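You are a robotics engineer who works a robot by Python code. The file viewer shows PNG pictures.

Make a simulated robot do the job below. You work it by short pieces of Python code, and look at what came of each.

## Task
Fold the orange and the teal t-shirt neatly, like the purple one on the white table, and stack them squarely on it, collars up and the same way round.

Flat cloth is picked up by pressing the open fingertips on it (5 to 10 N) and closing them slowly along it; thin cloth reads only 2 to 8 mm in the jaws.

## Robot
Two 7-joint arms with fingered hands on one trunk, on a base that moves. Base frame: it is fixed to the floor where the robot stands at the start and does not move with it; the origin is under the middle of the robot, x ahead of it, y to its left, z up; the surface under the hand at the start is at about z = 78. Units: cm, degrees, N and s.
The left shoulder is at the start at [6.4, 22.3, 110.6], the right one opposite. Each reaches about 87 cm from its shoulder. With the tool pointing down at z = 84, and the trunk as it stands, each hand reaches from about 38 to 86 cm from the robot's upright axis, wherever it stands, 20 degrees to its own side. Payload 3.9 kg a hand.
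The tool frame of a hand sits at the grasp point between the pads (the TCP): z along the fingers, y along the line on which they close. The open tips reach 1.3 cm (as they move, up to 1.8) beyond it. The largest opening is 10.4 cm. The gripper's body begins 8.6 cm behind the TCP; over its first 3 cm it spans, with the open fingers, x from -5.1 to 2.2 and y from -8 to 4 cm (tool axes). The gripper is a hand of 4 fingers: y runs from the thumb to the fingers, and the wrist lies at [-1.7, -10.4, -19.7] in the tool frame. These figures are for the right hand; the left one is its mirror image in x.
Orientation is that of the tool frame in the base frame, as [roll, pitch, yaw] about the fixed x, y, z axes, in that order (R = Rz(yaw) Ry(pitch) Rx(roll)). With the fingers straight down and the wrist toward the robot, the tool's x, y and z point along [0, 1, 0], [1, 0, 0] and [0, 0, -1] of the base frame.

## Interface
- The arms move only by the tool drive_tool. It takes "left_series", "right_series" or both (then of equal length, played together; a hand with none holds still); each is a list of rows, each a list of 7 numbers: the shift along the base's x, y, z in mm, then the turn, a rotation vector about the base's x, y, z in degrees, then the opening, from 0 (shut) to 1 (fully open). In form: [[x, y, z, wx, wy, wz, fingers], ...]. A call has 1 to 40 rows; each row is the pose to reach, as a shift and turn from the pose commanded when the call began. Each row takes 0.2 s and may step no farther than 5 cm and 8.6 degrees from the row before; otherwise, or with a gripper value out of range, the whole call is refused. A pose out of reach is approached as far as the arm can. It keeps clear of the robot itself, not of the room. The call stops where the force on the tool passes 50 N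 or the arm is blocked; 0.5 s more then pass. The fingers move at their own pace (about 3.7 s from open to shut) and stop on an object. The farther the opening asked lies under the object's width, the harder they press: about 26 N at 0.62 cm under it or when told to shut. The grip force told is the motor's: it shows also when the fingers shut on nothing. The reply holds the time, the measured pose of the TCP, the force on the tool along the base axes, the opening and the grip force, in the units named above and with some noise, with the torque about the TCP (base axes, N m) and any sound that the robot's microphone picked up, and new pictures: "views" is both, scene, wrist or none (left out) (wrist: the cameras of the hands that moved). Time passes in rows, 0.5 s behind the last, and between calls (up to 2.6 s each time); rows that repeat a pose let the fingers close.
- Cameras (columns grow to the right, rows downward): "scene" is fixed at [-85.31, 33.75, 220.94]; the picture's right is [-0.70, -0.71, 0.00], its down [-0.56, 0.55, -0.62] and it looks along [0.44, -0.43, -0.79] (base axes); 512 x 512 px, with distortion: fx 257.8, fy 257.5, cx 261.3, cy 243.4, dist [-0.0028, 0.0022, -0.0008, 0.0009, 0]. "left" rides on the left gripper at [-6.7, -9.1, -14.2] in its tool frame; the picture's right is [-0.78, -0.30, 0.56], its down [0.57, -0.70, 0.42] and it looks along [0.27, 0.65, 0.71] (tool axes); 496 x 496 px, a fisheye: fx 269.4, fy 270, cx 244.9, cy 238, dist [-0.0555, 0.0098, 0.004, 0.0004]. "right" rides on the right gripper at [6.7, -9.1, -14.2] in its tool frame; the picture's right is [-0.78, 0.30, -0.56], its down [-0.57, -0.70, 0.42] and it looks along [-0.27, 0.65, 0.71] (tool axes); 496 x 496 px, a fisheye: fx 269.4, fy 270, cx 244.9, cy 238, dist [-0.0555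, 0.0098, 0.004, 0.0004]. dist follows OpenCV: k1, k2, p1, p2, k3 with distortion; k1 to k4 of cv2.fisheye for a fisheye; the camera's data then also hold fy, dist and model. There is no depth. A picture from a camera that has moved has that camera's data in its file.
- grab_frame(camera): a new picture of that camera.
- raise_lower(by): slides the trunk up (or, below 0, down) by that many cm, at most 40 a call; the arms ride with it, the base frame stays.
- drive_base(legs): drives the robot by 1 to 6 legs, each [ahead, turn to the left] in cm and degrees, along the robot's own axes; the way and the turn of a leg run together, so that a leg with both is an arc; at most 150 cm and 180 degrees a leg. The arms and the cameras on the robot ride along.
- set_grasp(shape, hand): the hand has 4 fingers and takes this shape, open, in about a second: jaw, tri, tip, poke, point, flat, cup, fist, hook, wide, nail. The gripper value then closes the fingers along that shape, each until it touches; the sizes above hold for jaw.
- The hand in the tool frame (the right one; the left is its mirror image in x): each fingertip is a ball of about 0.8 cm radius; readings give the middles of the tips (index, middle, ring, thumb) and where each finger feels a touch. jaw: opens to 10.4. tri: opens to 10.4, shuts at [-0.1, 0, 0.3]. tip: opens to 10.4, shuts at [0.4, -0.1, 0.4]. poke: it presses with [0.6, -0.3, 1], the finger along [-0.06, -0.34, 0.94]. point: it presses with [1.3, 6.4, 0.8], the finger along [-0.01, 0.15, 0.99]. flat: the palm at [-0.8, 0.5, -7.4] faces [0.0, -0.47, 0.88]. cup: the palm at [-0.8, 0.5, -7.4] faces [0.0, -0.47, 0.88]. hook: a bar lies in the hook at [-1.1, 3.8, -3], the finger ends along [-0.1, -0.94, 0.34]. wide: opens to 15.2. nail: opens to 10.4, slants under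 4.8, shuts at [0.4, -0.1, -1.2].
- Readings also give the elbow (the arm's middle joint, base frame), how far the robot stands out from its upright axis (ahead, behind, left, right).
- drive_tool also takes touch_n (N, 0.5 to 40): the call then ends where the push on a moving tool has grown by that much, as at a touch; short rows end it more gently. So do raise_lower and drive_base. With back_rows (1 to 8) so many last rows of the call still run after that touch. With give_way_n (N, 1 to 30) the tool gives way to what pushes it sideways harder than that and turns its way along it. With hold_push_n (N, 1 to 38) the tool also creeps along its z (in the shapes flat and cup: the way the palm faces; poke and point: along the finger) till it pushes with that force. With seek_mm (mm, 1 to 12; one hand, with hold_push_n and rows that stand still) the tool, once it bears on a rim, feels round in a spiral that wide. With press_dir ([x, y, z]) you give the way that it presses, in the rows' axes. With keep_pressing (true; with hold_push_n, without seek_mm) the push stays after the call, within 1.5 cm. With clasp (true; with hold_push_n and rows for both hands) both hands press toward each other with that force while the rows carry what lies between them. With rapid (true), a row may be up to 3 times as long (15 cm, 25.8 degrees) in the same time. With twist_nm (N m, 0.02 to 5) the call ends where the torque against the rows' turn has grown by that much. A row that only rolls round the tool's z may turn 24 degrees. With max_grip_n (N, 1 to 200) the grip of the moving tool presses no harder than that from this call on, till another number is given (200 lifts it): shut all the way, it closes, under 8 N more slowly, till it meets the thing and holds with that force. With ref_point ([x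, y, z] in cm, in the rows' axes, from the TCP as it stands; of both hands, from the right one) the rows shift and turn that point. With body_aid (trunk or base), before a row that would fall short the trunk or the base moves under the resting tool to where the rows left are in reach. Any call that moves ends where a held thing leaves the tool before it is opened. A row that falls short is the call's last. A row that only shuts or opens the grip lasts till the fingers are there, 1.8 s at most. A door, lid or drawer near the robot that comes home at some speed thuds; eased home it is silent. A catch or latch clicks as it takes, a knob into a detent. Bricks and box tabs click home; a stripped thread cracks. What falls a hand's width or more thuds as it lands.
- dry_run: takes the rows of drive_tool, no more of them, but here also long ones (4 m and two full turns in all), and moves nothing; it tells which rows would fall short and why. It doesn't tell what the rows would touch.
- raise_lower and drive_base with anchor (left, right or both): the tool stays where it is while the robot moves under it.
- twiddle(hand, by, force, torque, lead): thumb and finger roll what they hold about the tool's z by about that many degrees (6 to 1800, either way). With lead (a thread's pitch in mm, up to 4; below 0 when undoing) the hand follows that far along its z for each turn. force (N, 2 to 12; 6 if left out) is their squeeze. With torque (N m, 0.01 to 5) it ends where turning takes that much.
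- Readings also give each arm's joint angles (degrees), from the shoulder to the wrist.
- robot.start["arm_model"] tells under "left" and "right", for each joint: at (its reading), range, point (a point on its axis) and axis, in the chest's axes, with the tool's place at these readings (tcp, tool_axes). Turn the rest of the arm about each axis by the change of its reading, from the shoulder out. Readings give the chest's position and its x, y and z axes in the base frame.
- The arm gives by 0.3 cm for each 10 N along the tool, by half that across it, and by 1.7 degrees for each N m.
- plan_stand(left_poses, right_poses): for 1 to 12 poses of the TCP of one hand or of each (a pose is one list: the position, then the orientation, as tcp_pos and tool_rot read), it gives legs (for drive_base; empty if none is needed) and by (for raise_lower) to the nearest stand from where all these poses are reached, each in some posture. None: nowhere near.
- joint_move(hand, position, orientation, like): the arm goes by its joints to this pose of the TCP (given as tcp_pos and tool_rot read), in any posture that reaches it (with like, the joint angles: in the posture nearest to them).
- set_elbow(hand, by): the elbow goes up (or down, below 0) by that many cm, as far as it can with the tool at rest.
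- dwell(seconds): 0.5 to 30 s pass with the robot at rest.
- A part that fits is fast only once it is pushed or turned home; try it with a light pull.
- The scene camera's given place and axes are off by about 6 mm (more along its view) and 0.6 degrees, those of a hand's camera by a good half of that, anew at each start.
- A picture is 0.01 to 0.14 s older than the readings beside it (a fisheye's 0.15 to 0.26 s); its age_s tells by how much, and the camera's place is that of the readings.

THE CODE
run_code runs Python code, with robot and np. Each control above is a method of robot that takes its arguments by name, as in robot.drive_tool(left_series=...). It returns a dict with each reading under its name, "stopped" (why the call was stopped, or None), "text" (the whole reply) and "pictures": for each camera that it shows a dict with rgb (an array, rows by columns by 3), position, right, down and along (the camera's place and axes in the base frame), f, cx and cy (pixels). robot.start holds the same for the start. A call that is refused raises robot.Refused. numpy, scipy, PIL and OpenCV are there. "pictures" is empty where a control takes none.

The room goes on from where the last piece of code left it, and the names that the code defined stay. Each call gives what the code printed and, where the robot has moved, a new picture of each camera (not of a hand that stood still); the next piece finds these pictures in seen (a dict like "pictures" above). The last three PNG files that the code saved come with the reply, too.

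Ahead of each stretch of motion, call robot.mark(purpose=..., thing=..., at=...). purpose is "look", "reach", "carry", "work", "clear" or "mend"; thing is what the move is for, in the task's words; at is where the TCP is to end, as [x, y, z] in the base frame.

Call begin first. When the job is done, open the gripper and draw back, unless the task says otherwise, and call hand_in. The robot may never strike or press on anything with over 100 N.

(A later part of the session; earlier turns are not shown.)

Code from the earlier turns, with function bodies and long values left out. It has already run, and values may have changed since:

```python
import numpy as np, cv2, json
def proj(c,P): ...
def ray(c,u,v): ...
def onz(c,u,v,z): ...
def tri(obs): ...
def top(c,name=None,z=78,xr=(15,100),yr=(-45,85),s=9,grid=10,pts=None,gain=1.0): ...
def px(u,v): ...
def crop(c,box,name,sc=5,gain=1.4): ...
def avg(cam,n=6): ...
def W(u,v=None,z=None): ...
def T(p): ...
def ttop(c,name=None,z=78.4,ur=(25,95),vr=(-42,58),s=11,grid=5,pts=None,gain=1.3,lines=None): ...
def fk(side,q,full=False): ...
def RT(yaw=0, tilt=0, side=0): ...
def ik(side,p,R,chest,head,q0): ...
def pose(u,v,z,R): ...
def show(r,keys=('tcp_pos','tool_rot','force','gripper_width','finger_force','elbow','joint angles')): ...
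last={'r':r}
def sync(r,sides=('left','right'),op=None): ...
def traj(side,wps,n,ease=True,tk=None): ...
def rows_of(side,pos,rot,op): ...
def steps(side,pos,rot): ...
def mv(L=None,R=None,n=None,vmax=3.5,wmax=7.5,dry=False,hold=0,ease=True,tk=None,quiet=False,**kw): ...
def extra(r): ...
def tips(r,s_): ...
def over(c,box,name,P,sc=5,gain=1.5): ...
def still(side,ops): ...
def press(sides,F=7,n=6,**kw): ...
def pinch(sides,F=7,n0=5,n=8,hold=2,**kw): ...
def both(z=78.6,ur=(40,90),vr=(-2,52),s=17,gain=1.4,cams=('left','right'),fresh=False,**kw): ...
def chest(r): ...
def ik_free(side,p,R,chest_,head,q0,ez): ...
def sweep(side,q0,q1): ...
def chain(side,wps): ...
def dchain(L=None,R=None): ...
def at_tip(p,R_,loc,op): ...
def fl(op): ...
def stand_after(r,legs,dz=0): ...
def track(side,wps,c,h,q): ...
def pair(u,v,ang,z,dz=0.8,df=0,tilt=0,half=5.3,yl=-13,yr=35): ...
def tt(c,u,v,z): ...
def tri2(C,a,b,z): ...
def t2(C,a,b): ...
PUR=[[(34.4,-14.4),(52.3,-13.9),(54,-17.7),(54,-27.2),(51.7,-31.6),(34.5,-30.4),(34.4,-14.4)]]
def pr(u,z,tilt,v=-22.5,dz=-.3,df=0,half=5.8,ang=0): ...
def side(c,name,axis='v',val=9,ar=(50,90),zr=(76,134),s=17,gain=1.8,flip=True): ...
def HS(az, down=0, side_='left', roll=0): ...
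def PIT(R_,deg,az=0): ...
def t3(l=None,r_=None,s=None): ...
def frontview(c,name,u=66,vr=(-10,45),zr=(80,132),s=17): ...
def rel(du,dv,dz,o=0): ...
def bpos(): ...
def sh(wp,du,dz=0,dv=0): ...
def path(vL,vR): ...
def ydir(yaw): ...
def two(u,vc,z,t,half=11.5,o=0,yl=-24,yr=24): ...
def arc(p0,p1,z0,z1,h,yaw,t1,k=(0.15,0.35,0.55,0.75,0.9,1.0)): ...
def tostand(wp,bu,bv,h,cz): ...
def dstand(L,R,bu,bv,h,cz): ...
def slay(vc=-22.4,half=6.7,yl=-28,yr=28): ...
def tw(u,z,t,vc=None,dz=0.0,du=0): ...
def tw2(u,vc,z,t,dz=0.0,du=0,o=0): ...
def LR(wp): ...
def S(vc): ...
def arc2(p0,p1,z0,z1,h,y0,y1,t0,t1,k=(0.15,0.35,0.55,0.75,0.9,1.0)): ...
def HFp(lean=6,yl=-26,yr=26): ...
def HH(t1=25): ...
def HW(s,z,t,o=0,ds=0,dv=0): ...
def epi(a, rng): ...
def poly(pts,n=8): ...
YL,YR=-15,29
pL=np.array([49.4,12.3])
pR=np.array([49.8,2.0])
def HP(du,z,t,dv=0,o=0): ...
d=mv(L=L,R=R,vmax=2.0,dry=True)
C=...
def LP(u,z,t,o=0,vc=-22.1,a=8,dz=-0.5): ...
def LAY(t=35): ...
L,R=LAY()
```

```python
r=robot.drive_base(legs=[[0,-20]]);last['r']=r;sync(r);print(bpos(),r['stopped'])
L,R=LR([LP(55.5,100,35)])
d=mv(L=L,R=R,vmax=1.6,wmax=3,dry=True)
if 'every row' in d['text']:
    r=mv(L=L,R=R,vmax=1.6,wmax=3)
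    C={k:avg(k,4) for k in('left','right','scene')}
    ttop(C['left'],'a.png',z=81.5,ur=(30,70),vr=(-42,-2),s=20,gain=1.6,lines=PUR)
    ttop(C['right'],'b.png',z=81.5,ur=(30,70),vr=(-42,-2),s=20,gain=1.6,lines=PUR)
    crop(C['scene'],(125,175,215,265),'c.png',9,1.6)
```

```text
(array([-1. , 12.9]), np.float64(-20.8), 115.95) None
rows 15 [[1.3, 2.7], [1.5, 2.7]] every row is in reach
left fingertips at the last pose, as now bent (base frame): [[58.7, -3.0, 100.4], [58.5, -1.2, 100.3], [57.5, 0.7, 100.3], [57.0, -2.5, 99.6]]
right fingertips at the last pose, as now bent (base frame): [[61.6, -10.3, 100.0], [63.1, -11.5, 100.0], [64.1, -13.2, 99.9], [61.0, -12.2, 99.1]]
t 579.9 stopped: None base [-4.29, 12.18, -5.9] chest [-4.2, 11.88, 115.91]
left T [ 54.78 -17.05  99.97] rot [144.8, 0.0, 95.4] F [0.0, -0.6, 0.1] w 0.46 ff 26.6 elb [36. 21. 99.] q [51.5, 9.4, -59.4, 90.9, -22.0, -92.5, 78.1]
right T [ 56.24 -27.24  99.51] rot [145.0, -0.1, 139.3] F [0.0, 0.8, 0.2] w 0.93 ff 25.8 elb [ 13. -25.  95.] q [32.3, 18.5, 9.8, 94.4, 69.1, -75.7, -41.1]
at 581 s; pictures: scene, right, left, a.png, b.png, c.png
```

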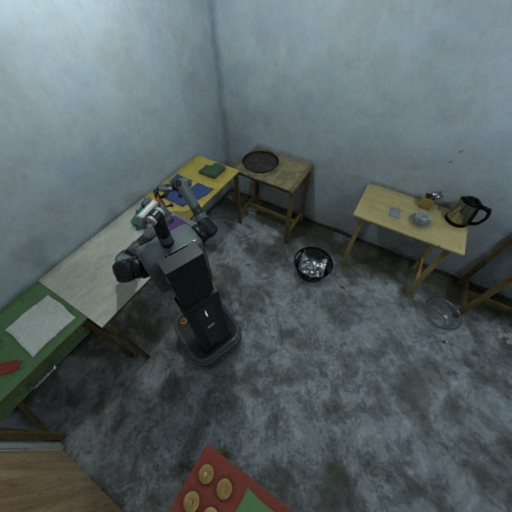

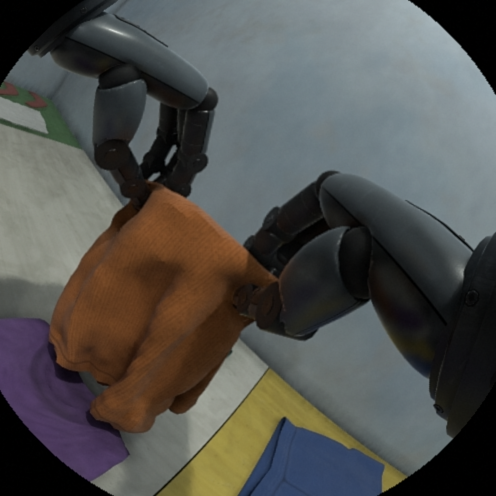

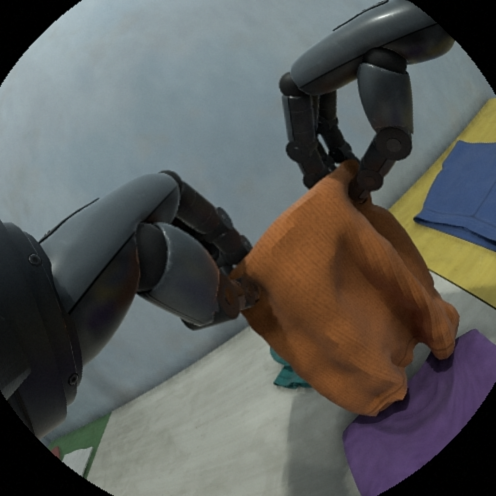

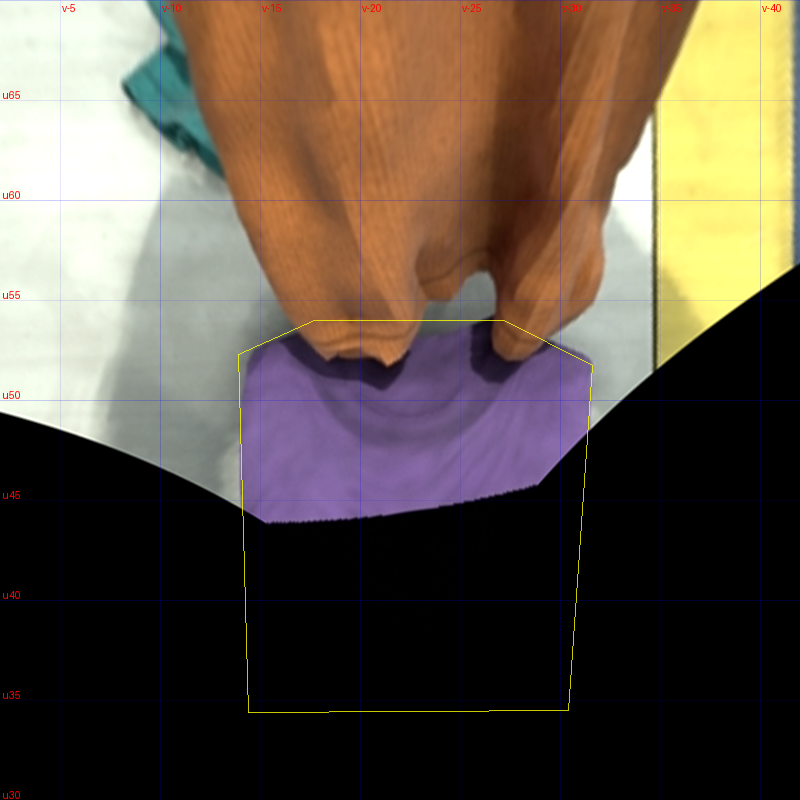

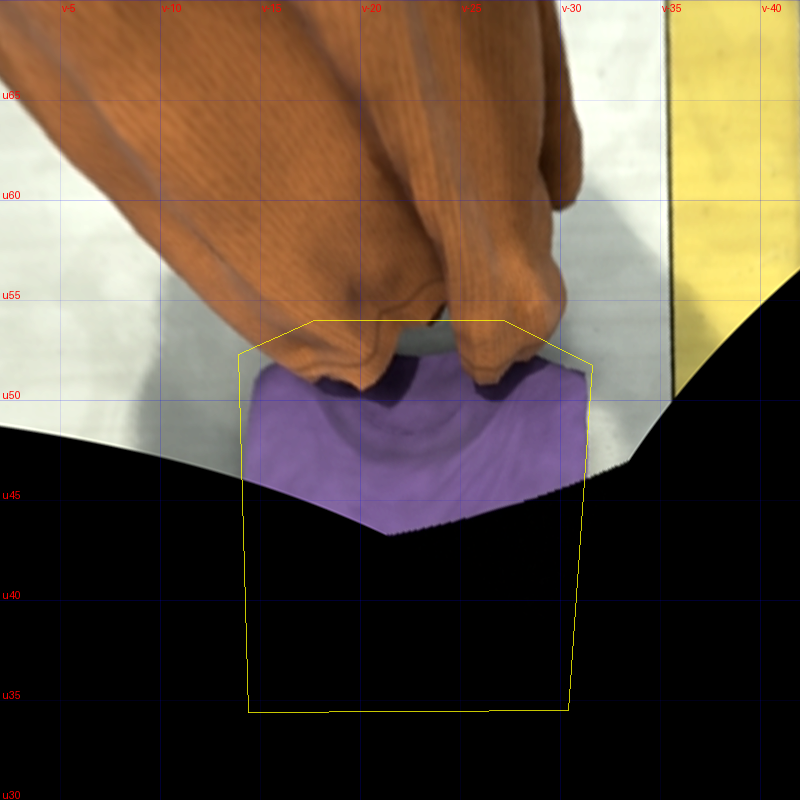

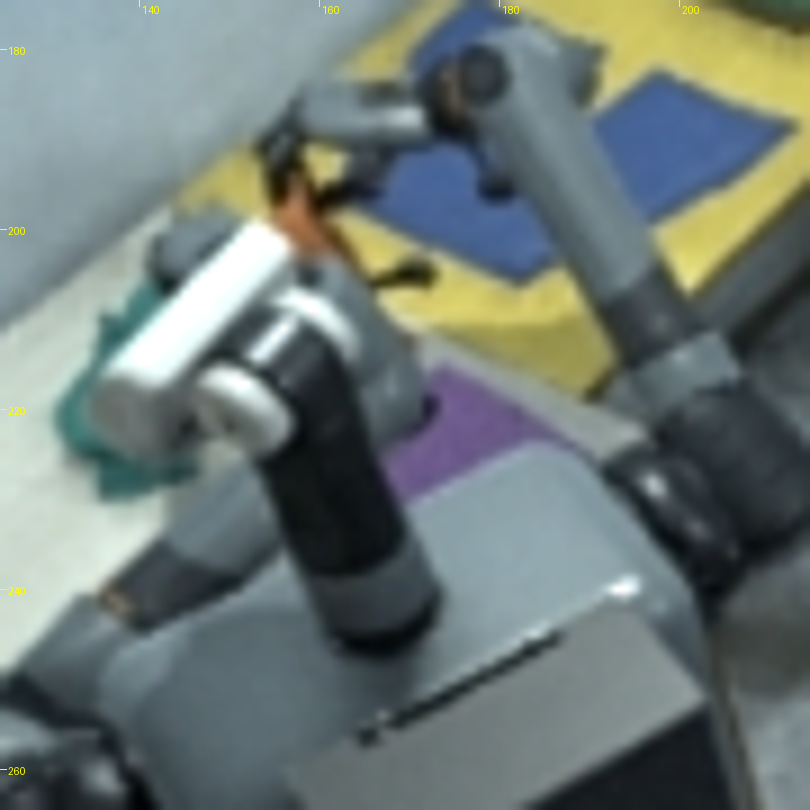

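```python
vc=-21.7
L,R=LR([LP(56.8,99.6,36,vc=vc),LP(56.3,98.9,37,vc=vc),LP(53,98.6,38,vc=vc),LP(48.5,97.3,40,vc=vc),LP(43.7,94.4,40,vc=vc),LP(39.8,90.3,40,vc=vc)])
d=mv(L=L,R=R,vmax=1.4,dry=True)
if 'every row' in d['text']:
    r=mv(L=L,R=R,vmax=1.4)
    C={k:avg(k,4) for k in('left','right','scene')}
    ttop(C['left'],'a.png',z=81.5,ur=(28,68),vr=(-42,-2),s=20,gain=1.6,lines=PUR)
    ttop(C['right'],'b.png',z=81.5,ur=(28,68),vr=(-42,-2),s=20,gain=1.6,lines=PUR)
    crop(C['scene'],(135,185,205,255),'c.png',12,1.4)
```

```text
rows 29 [[1.4, 0.5], [1.4, 0.5]] every row is in reach
left fingertips at the last pose, as now bent (base frame): [[43.3, -6.7, 90.8], [43.2, -4.8, 90.8], [42.2, -3.0, 90.7], [41.8, -6.0, 90.0]]
right fingertips at the last pose, as now bent (base frame): [[46.3, -13.9, 90.5], [47.8, -15.1, 90.4], [48.7, -17.0, 90.3], [45.6, -15.8, 89.4]]
t 586.9 stopped: None base [-4.29, 12.18, -5.9] chest [-4.23, 11.85, 115.99]
left T [ 38.99 -16.59  90.29] rot [140.1, -0.3, 95.3] F [0.3, -0.7, 0.4] w 0.46 ff 26.1 elb [30. 21. 94.] q [39.5, 2.7, -80.4, 92.8, -39.0, -104.8, 90.8]
right T [ 40.47 -26.88  89.87] rot [139.8, -0.1, 139.6] F [-0.2, 0.9, 0.6] w 0.9 ff 26.0 elb [ -2. -19.  88.] q [0.7, 13.6, 19.0, 116.4, 81.7, -77.9, -54.1]
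at 587 s; pictures: scene, right, left, a.png, b.png, c.png
```

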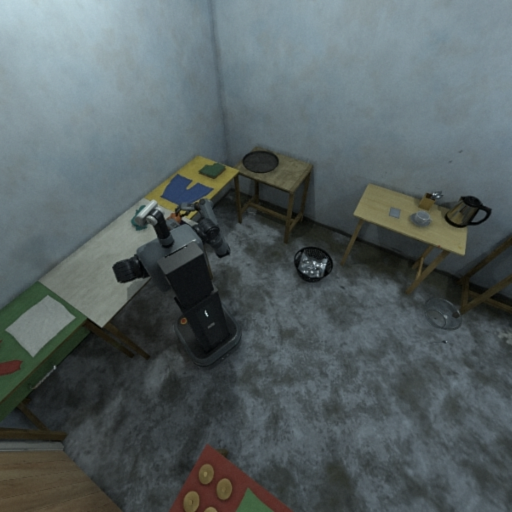

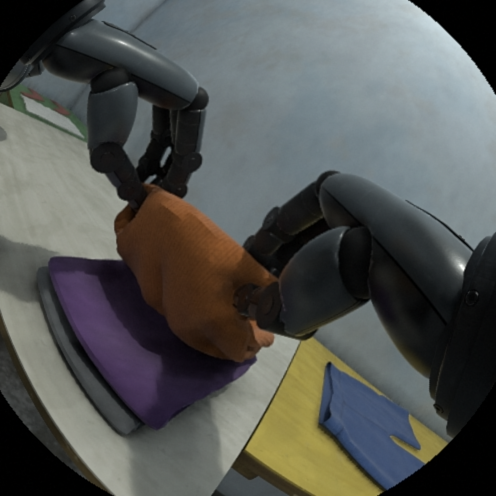

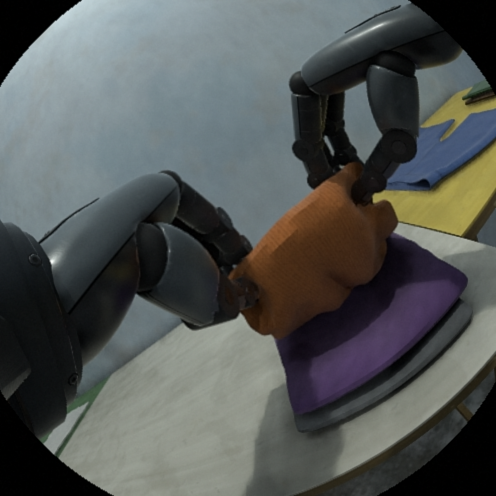

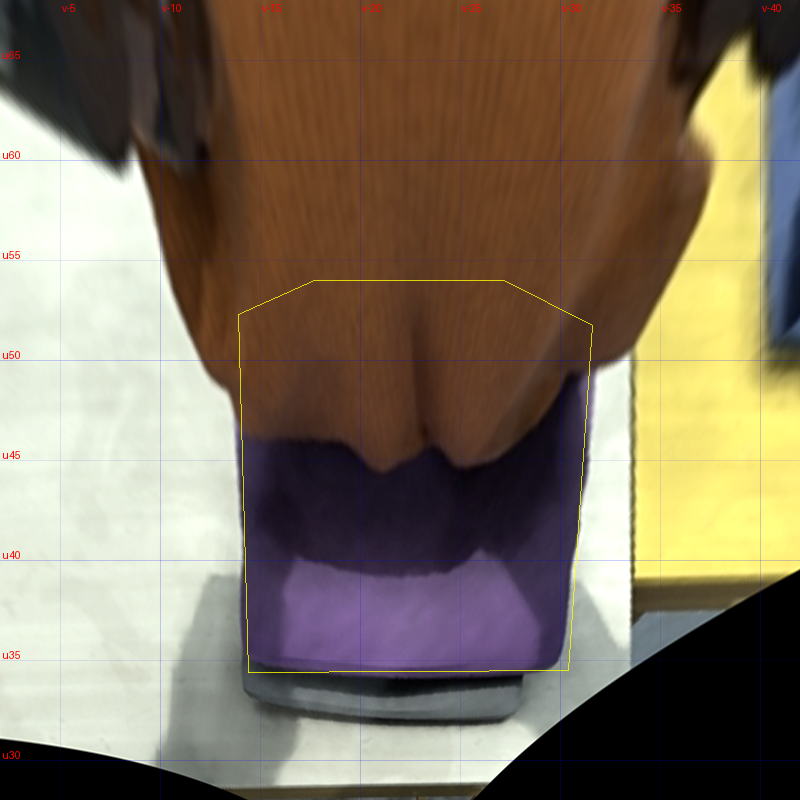

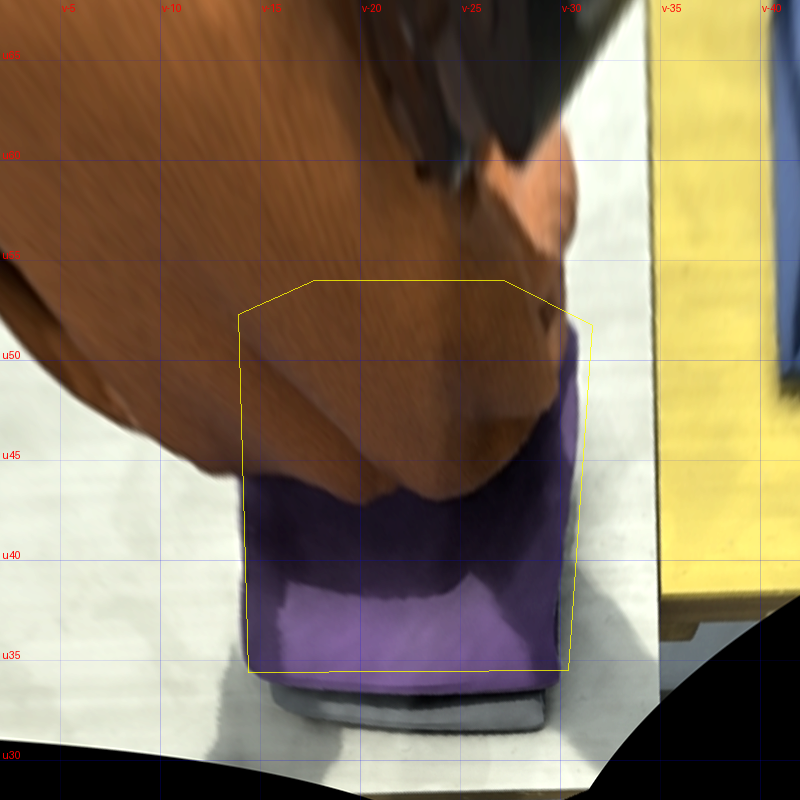

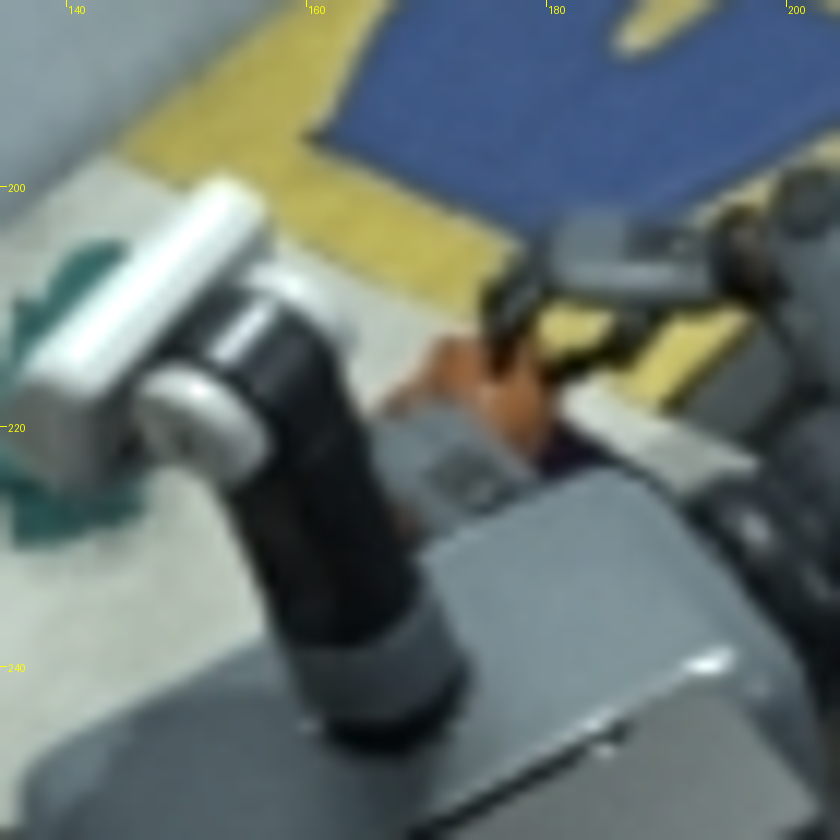

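```python
vc=-21.8
L,R=LR([LP(37.8,87.2,40,vc=vc,a=6),LP(36.8,84.7,38,vc=vc,a=5)])
d=mv(L=L,R=R,vmax=1.0,dry=True)
if 'every row' in d['text']:
    r=mv(L=L,R=R,vmax=1.0)
    C={k:avg(k,4) for k in('left','right','scene')}
    crop(C['left'],(200,130,470,400),'a.png',3.3,1.7)
    crop(C['right'],(40,140,320,420),'b.png',3.2,1.7)
    crop(C['scene'],(135,185,205,255),'c.png',12,1.4)
```

```text
rows 9 [[0.9, 0.6], [1.0, 0.6]] every row is in reach
left fingertips at the last pose, as now bent (base frame): [[40.7, -7.5, 85.2], [40.7, -5.6, 85.1], [39.7, -3.8, 85.1], [39.1, -6.8, 84.4]]
right fingertips at the last pose, as now bent (base frame): [[43.3, -14.9, 84.8], [44.7, -16.2, 84.7], [45.5, -18.1, 84.7], [42.5, -16.7, 83.9]]
t 589.7 stopped: None base [-4.29, 12.18, -5.9] chest [-4.23, 11.89, 115.95]
left T [ 36.27 -16.64  84.67] rot [142.0, 0.0, 92.7] F [0.4, -1.0, 1.0] w 0.46 ff 26.1 elb [29. 22. 92.] q [35.9, 2.6, -85.9, 89.4, -39.3, -102.0, 97.0]
right T [ 37.2  -26.9   84.27] rot [141.7, 0.0, 136.5] F [0.0, 0.9, 1.8] w 0.9 ff 26.0 elb [ -7. -18.  88.] q [-8.4, 14.3, 17.1, 117.0, 82.8, -72.5, -60.3]
at 595 s; pictures: scene, right, left, a.png, b.png, c.png
```

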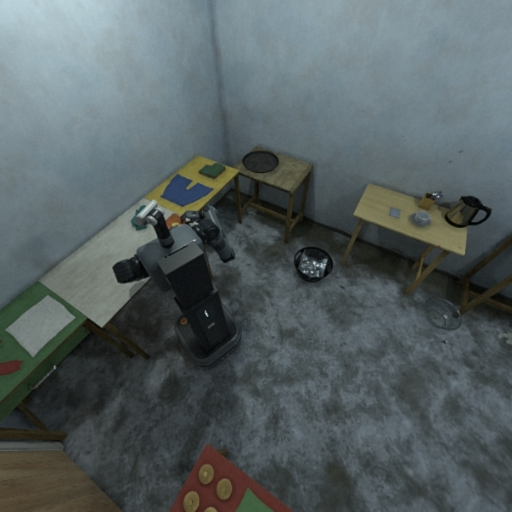

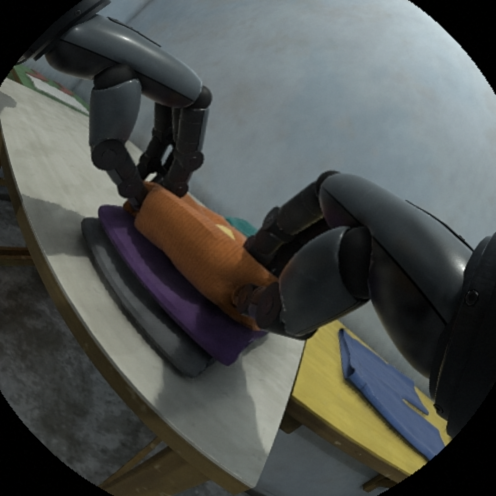

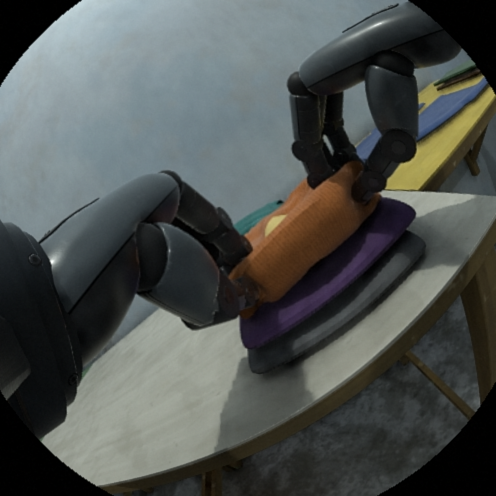

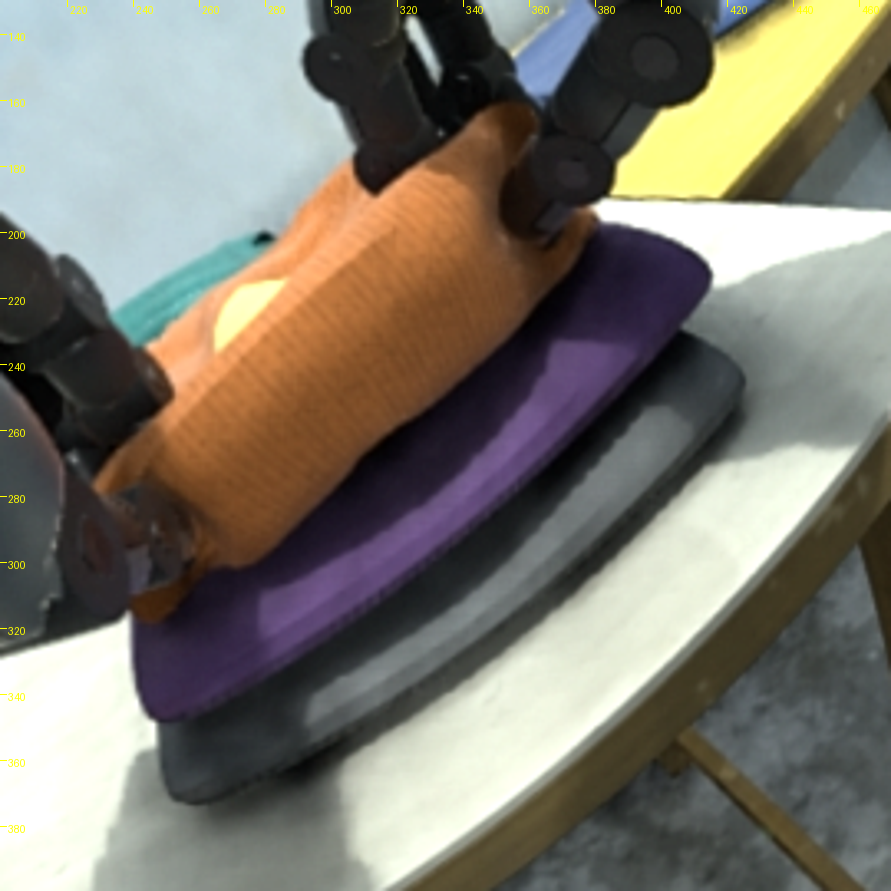

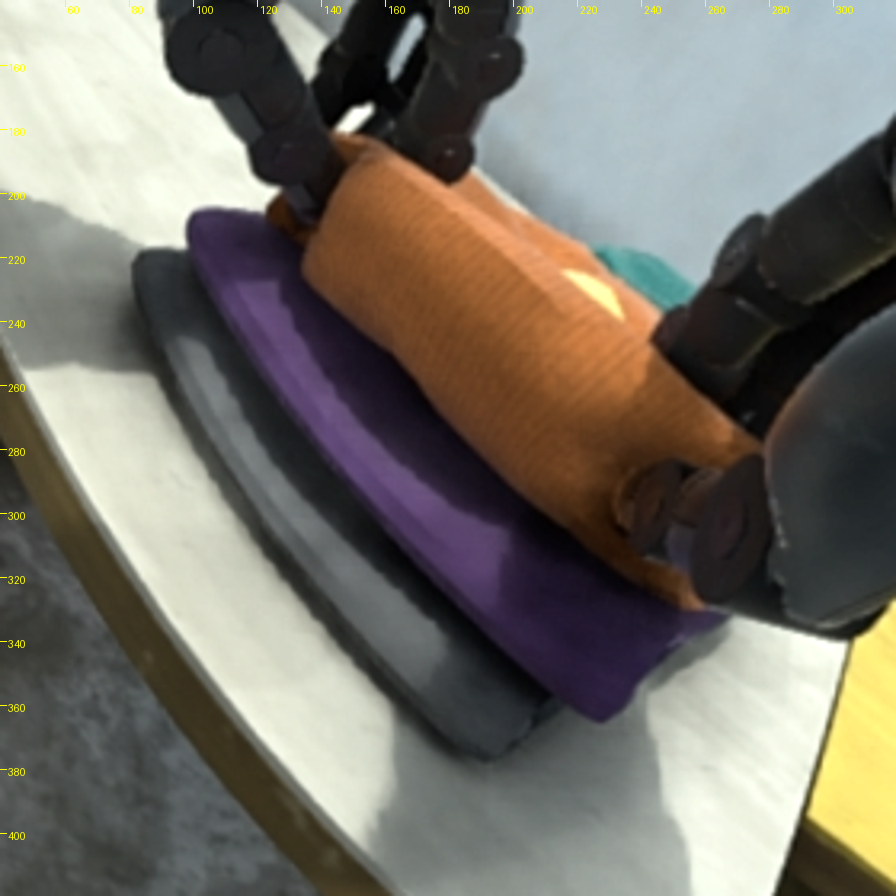

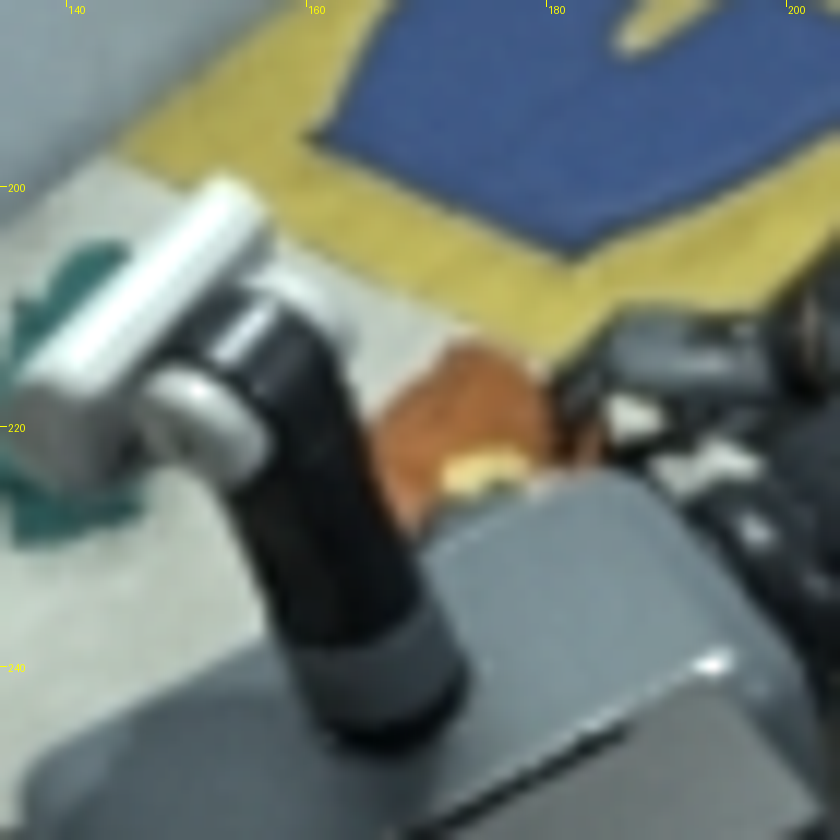

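```python
L,R=LR([LP(36.3,84.8,30,o=1.5,vc=vc,a=5),LP(35.0,84.8,15,o=2.8,vc=vc,a=5),LP(32.6,84.6,5,o=2.8,vc=vc,a=5)])
L2,R2=LR([LP(32.2,87.5,3,o=2.8,vc=vc,a=5),LP(36,91,3,o=2.8,vc=vc,a=5),LP(46,93,3,o=2.8,vc=vc,a=5)])
L2[-1]=(45,-12,93,RT(-18,3),2.8);R2[-1]=(46,-31,93,RT(25,3),2.8)
d=mv(L=L,R=R,n=12,dry=True)
if dchain(L+L2,R+R2) and 'every row' in d['text']:
    robot.mark(purpose="clear",thing="folded orange t-shirt",at=list(W(45,-12,93)))
    r=mv(L=L,R=R,n=12,quiet=True)
    r=mv(L=L2,R=R2,vmax=2.2)
    C=both(z=83,ur=(26,64),vr=(-42,-4),s=22,lines=PUR)
```

```text
rows 12 [[0.6, 4.8], [0.6, 4.8]] every row is in reach
left fingertips at the last pose, as now bent (base frame): [[36.7, -8.6, 84.3], [36.6, -6.7, 84.2], [35.8, -4.9, 84.7], [34.9, -7.9, 84.5]]
right fingertips at the last pose, as now bent (base frame): [[39.3, -15.9, 83.8], [40.7, -17.2, 83.7], [41.5, -19.1, 84.2], [38.4, -17.9, 84.1]]
['every row is in reach']
t 606.2 stopped: None base [-4.29, 12.18, -5.9] chest [-4.2, 11.89, 115.96]
left T [ 44.99 -12.01  93.02] rot [177.1, 0.1, 87.0] F [-0.2, -0.1, 0.3] w 2.81 ff 0.0 elb [38. 25. 99.] q [49.6, 19.2, -59.8, 111.5, 14.6, -103.7, 78.4]
right T [ 46.   -31.    93.04] rot [177.1, 0.0, 129.8] F [0.1, 0.4, 0.6] w 2.64 ff 0.1 elb [  7. -29.  95.] q [24.2, 31.7, -0.9, 107.4, 55.5, -89.6, -20.2]
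at 606 s; pictures: scene, right, left, a.png, b.png
```

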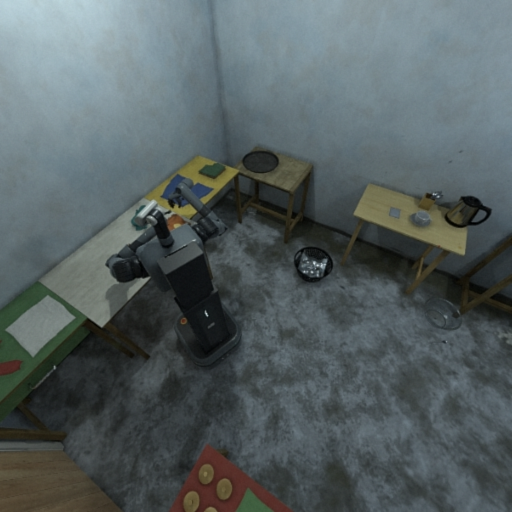

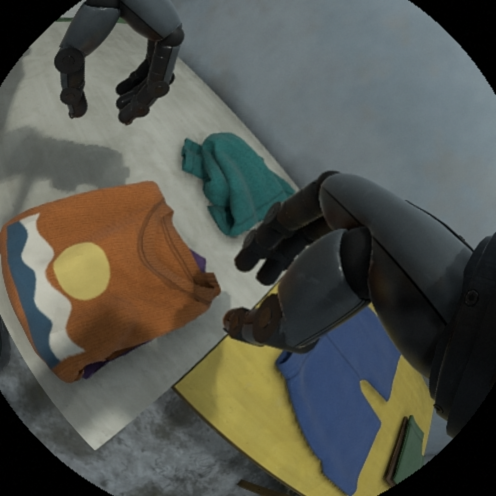

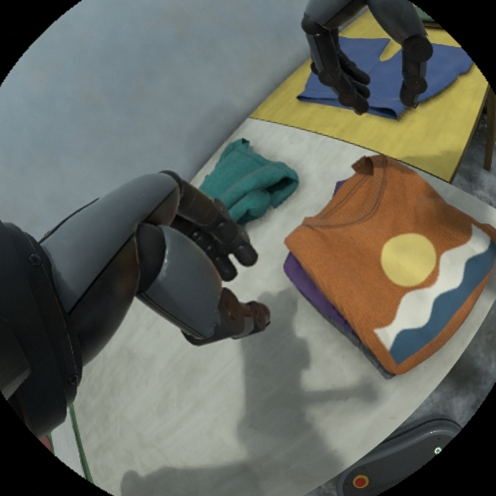

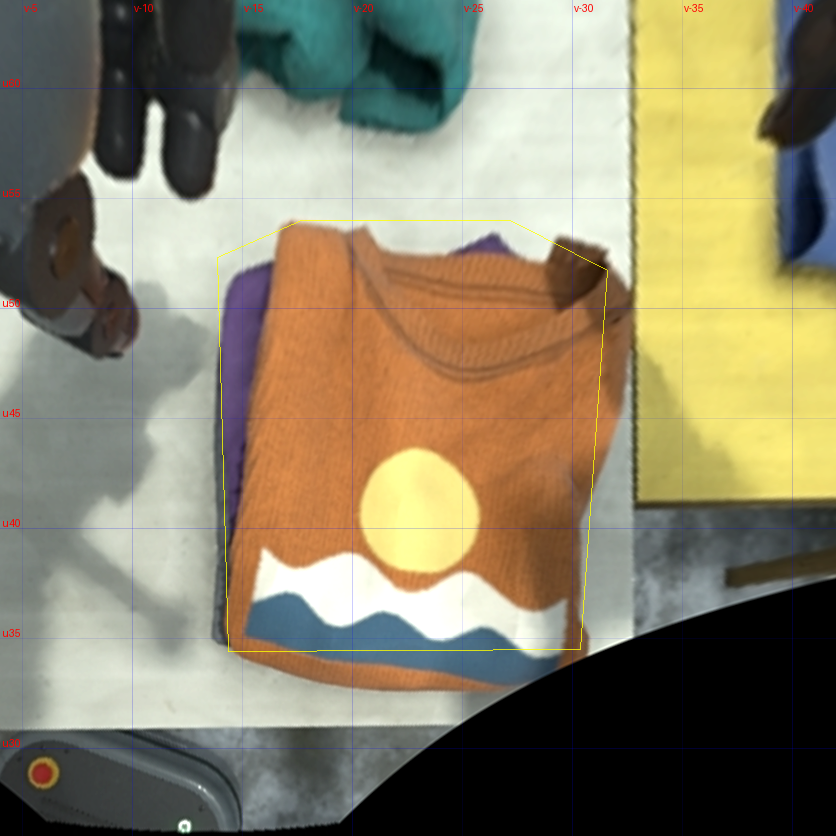

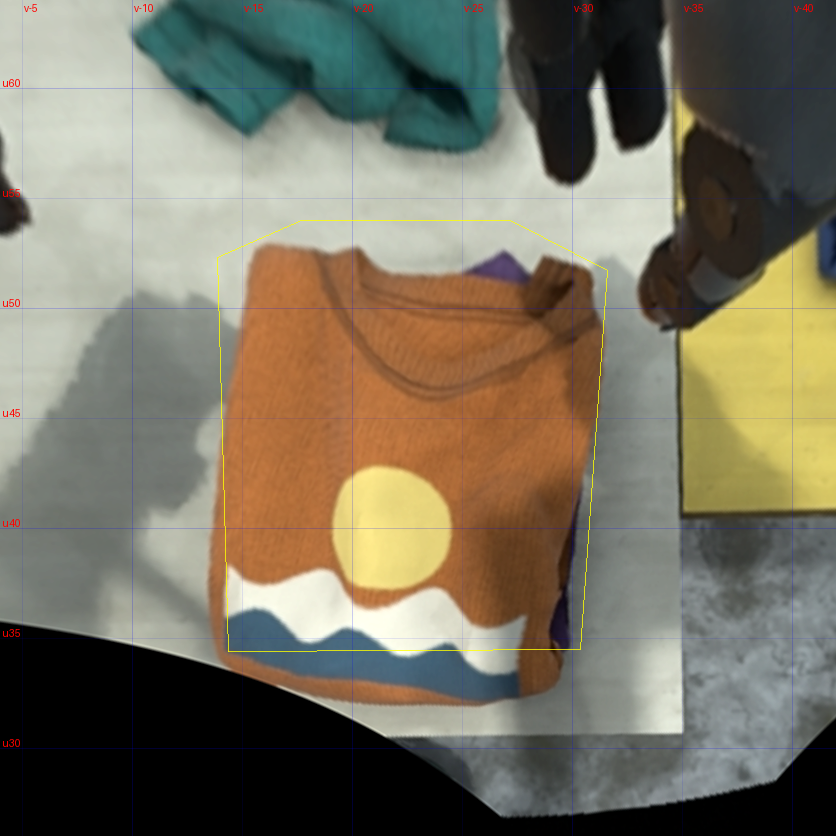

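```python
crop(C['left'],(270,130,496,390),'a.png',3.6,1.5)
crop(C['right'],(0,160,250,400),'b.png',3.6,1.5)
for k,(a,b) in {'sun':((408,260),(82,271)),'white corner L':((375,328),(40,214)),'blue corner L':((396,365),(7,229)),'neck V':((358,229),(139,258)),'collar tip L':((305,216),(173,208)),'shoulder L':((286,240),(156,182)),'tip R':((352,166),(214,273)),'white R':((474,225),(85,349))}.items(): print(k,t2(C,a,b))
```

```text
sun (array([ 39.8, -22.3,  84.8]), np.float64(2.7))
white corner L (array([ 38.2, -16.1,  85.6]), np.float64(2.6))
blue corner L (array([ 34.8, -15.1,  84. ]), np.float64(3.4))
neck V (array([ 46.9, -23. ,  82.1]), np.float64(4.8))
collar tip L (array([ 52.2, -20.4,  84.4]), np.float64(2.0))
shoulder L (array([ 51.7, -17. ,  85. ]), np.float64(1.4))
tip R (array([ 52.1, -28.8,  83.9]), np.float64(1.6))
white R (array([ 36. , -28. ,  85.9]), np.float64(0.8))
at 606 s; pictures: a.png, b.png
```

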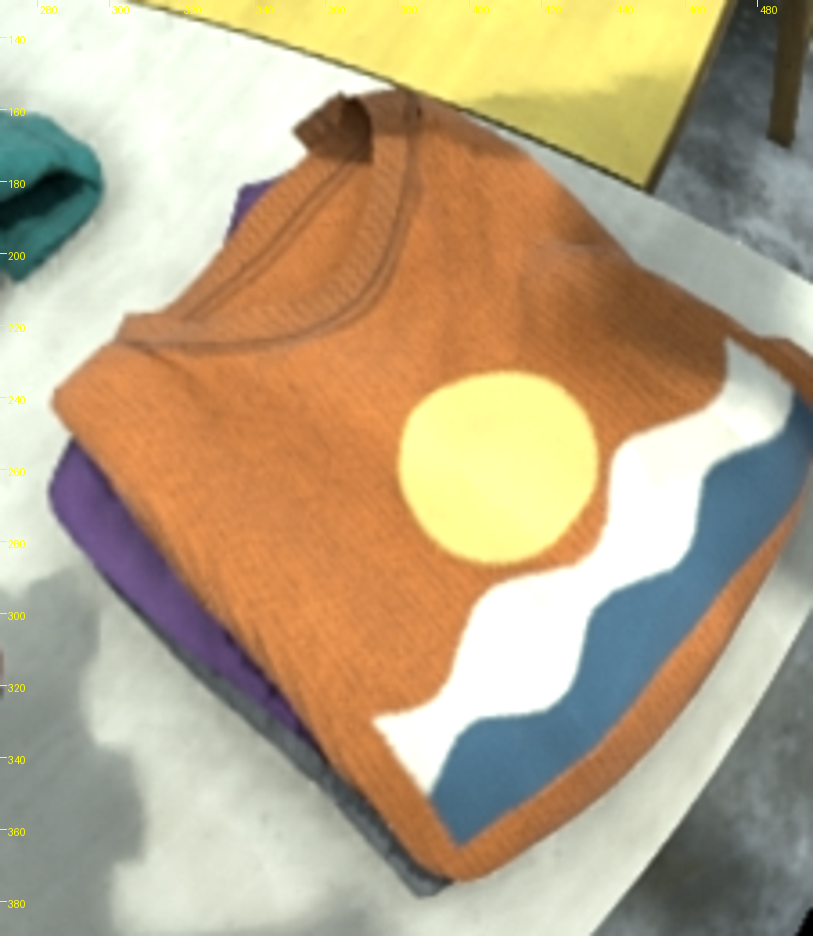

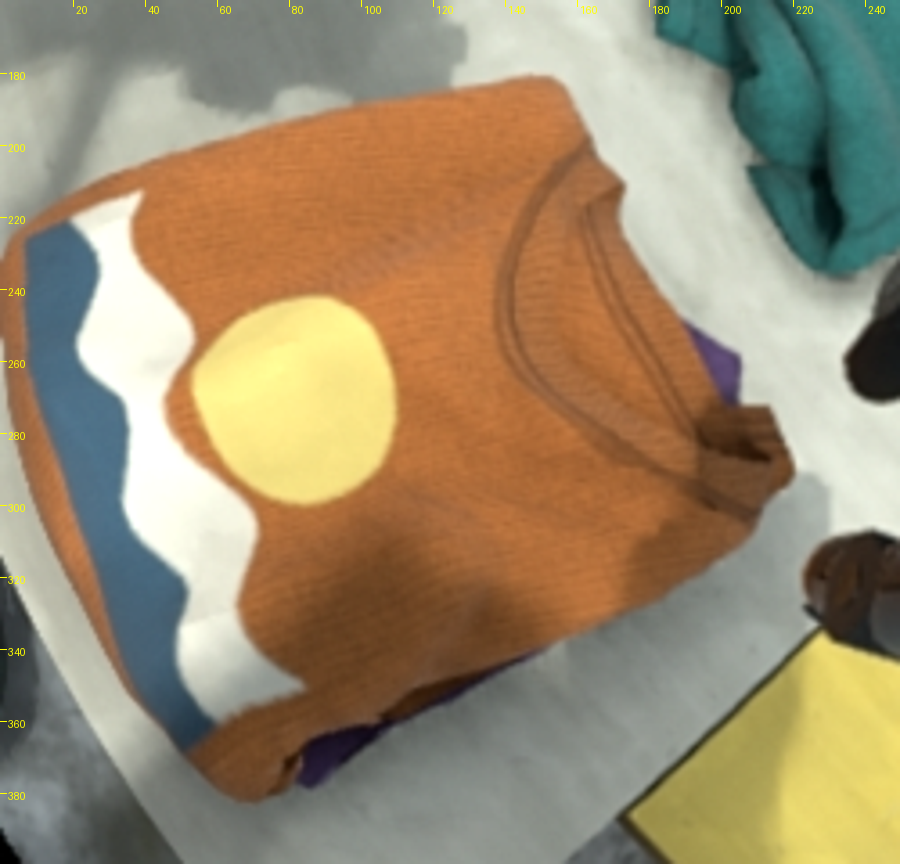

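```python
C={k:avg(k,8) for k in('left','right','scene')}
crop(C['left'],(180,120,320,240),'a.png',6.5,1.9)
crop(C['right'],(170,115,310,250),'b.png',6.5,1.9)
crop(C['scene'],(120,190,170,240),'c.png',16,1.6)
```

```text
at 606 s; pictures: a.png, b.png, c.png
```

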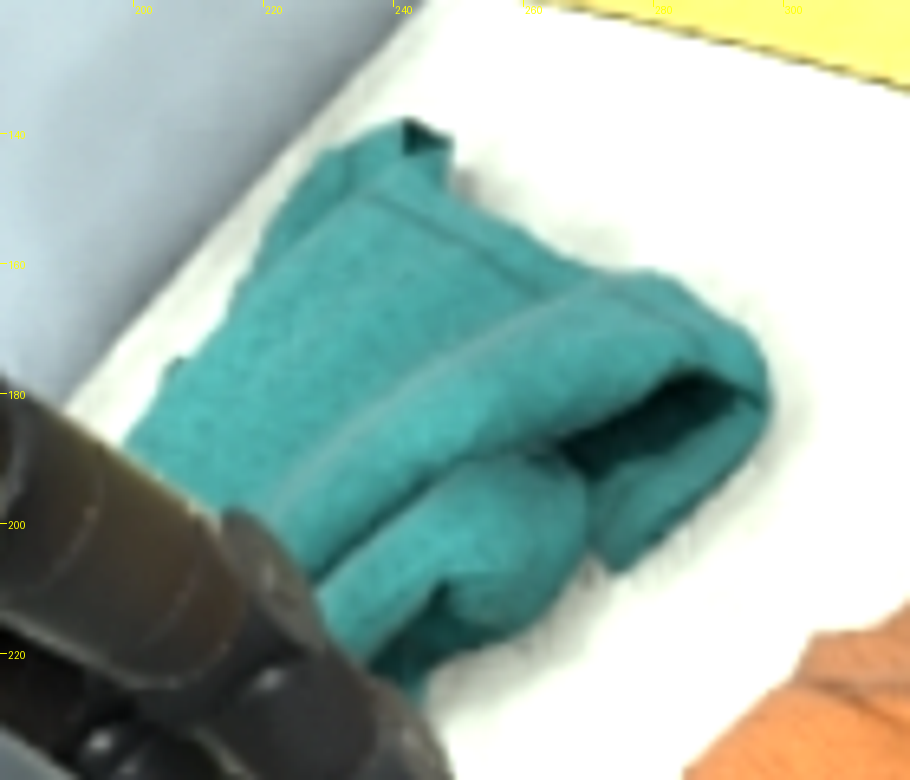

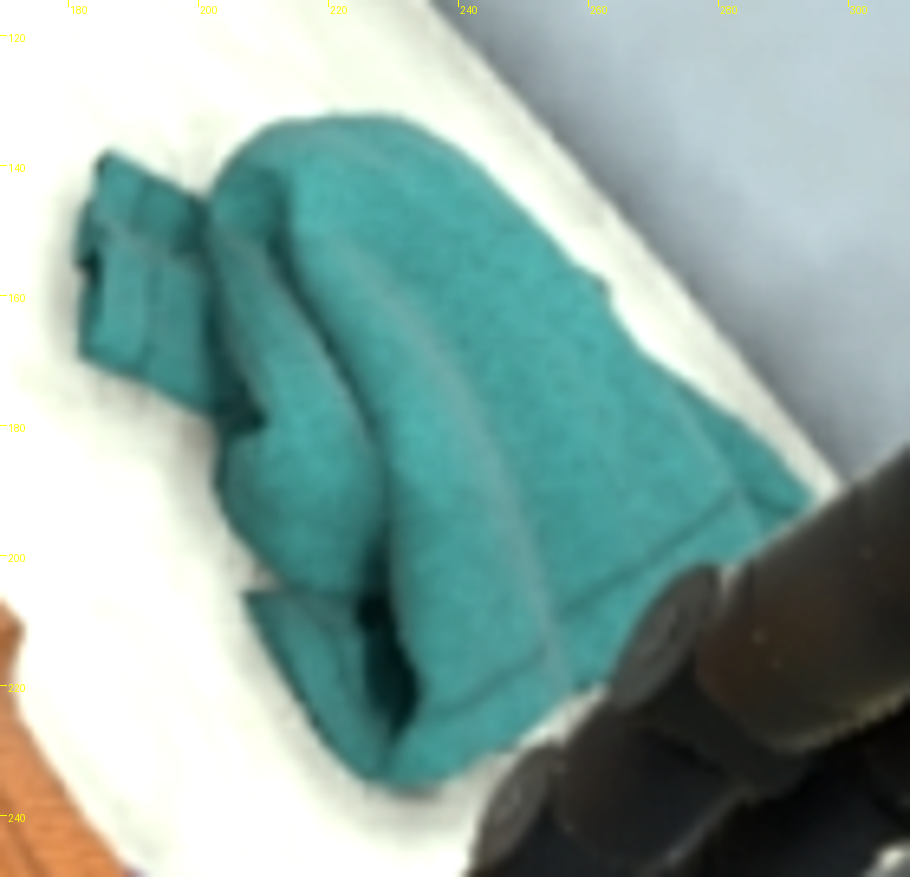

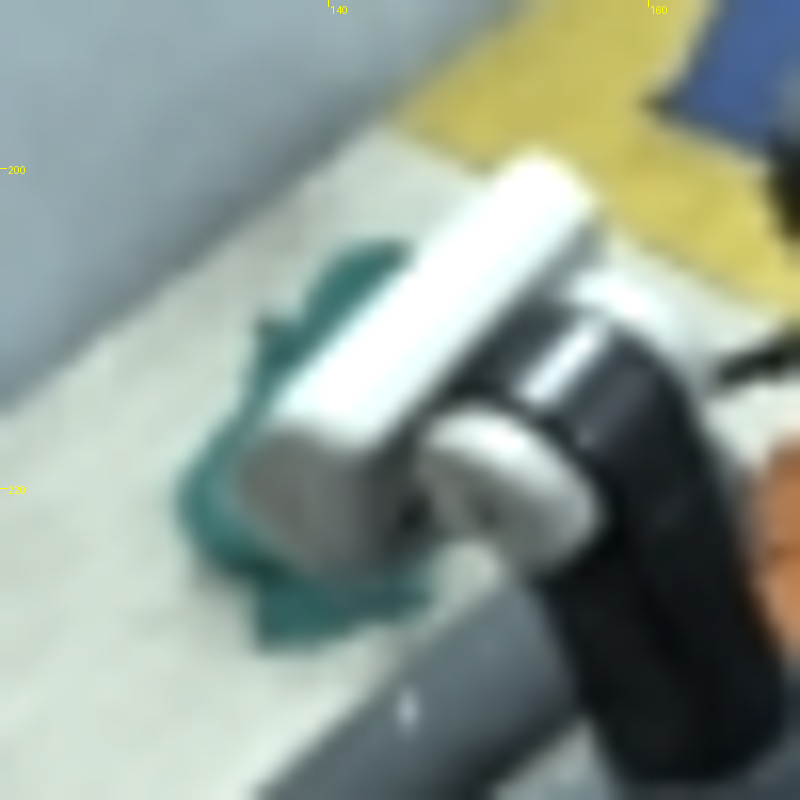

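```python
print(last['r']['text'][900:])
for k,(a,b) in {'near corner':((275,207),(207,206)),'near bend':((297,181),(229,235)),'stitch@ridge':((272,163),(254,214)),'far stitch end':((236,149),(283,190)),'far tip':((230,143),(294,191)),'bump':((206,175),(262,157)),'hole top':((284,176),(234,222))}.items(): print(k,t2(C,a,b))
for p in [(243,138),(249,141),(242,143),(248,146)]: print(p,[np.round(T(onz(C['left'],*p,z)),1).tolist() for z in (79,81,83)])
```

```text
the tool's z of: [70.0, -170.0]
trunk travel left (down, up): [-61.2, 32.8]
robot x, y, heading: [-4.29, 12.18, -5.9]
stands out: [66.0, 24.0, 32.0, 43.0]
chest position: [-4.2, 11.89, 115.96]
chest axes: [[0.9946, -0.1034, -0.0003], [0.1034, 0.9946, 0.0], [0.0003, 0.0, 1.0]]
near corner (array([ 61.7, -20.2,  79.5]), np.float64(2.4))
near bend (array([ 62.2, -25.5,  79.1]), np.float64(2.2))
stitch@ridge (array([ 65.7, -25.1,  82.3]), np.float64(1.7))
far stitch end (array([ 74.2, -24.2,  83.9]), np.float64(1.6))
far tip (array([ 78.7, -25.2,  83.2]), np.float64(1.9))
bump (array([ 74.5, -17.4,  84.5]), np.float64(2.0))
hole top (array([ 62.6, -24.5,  81.2]), np.float64(2.9))
(243, 138) [[84.9, -29.4, 79.0], [81.2, -28.4, 81.0], [77.5, -27.3, 83.0]]
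(249, 141) [[82.0, -29.1, 79.0], [78.5, -28.1, 81.0], [75.0, -27.2, 83.0]]
(242, 143) [[83.6, -28.1, 79.0], [80.0, -27.2, 81.0], [76.4, -26.3, 83.0]]
(248, 146) [[80.9, -27.9, 79.0], [77.5, -27.0, 81.0], [74.0, -26.1, 83.0]]
at 606 s; pictures: none, as the robot has not moved
```

```python
for fw in (0,9,13):
    bu,bv=-1+fw*np.cos(np.radians(-20.8)),12.9+fw*np.sin(np.radians(-20.8))
    for yw in (-60,-30,0,30):
        for t in (0,25):
            print(fw,yw,t,dstand(None,[(70,-28,92,RT(yw,t),3),(77,-26.5,81,RT(yw,t),3)],bu,bv,-20.8,115.9)[0][:90])
c=avg('scene',6);crop(c,(140,220,270,380),'c.png',6,1.8)
```

```text
0 -60 0 right hand would fall short: row 2 (row 2: the arm is stretched; short by 13.2 cm and 0.0 
0 -60 25 right hand would fall short: row 1, 2 (row 1: the arm would meet the other arm; short by 6
0 -30 0 right hand would fall short: row 2 (row 2: the arm is stretched; short by 9.9 cm and 0.0 d
0 -30 25 right hand would fall short: row 2 (row 2: the arm would meet the other arm; short by 3.3 
0 0 0 right hand would fall short: row 2 (row 2: the arm would meet the other arm; short by 11.9
0 0 25 right hand would fall short: row 2 (row 2: the arm is stretched; short by 2.8 cm and 0.0 d
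0 30 0 right hand would fall short: row 1, 2 (row 1: the arm is stretched; short by 2.6 cm and 1.
0 30 25 right hand would fall short: row 2 (row 2: the arm is stretched; short by 11.2 cm and 0.0 
9 -60 0 right hand would fall short: row 2 (row 2: the arm would meet the other arm; short by 6.3 
9 -60 25 right hand would fall short: row 1, 2 (row 1: the arm would meet the other arm; short by 4
9 -30 0 right hand would fall short: row 2 (row 2: the arm would meet the other arm; short by 3.1 
9 -30 25 right hand would fall short: row 1, 2 (row 1: the arm would meet the other arm; short by 0
9 0 0 every row is in reach
9 0 25 every row is in reach
9 30 0 right hand would fall short: row 2 (row 2: the arm would meet the other arm; short by 2.5 
9 30 25 every row is in reach
13 -60 0 right hand would fall short: row 2 (row 2: the arm would meet the other arm; short by 10.8
13 -60 25 right hand would fall short: row 1, 2 (row 1: the arm would meet the other arm; short by 4
13 -30 0 right hand would fall short: row 2 (row 2: the arm would meet the other arm; short by 8.8 
13 -30 25 right hand would fall short: row 1, 2 (row 1: the arm would meet the other arm; short by 0
13 0 0 every row is in reach
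13 0 25 every row is in reach
13 30 0 every row is in reach
13 30 25 every row is in reach
at 606 s; pictures: scene, c.png
```

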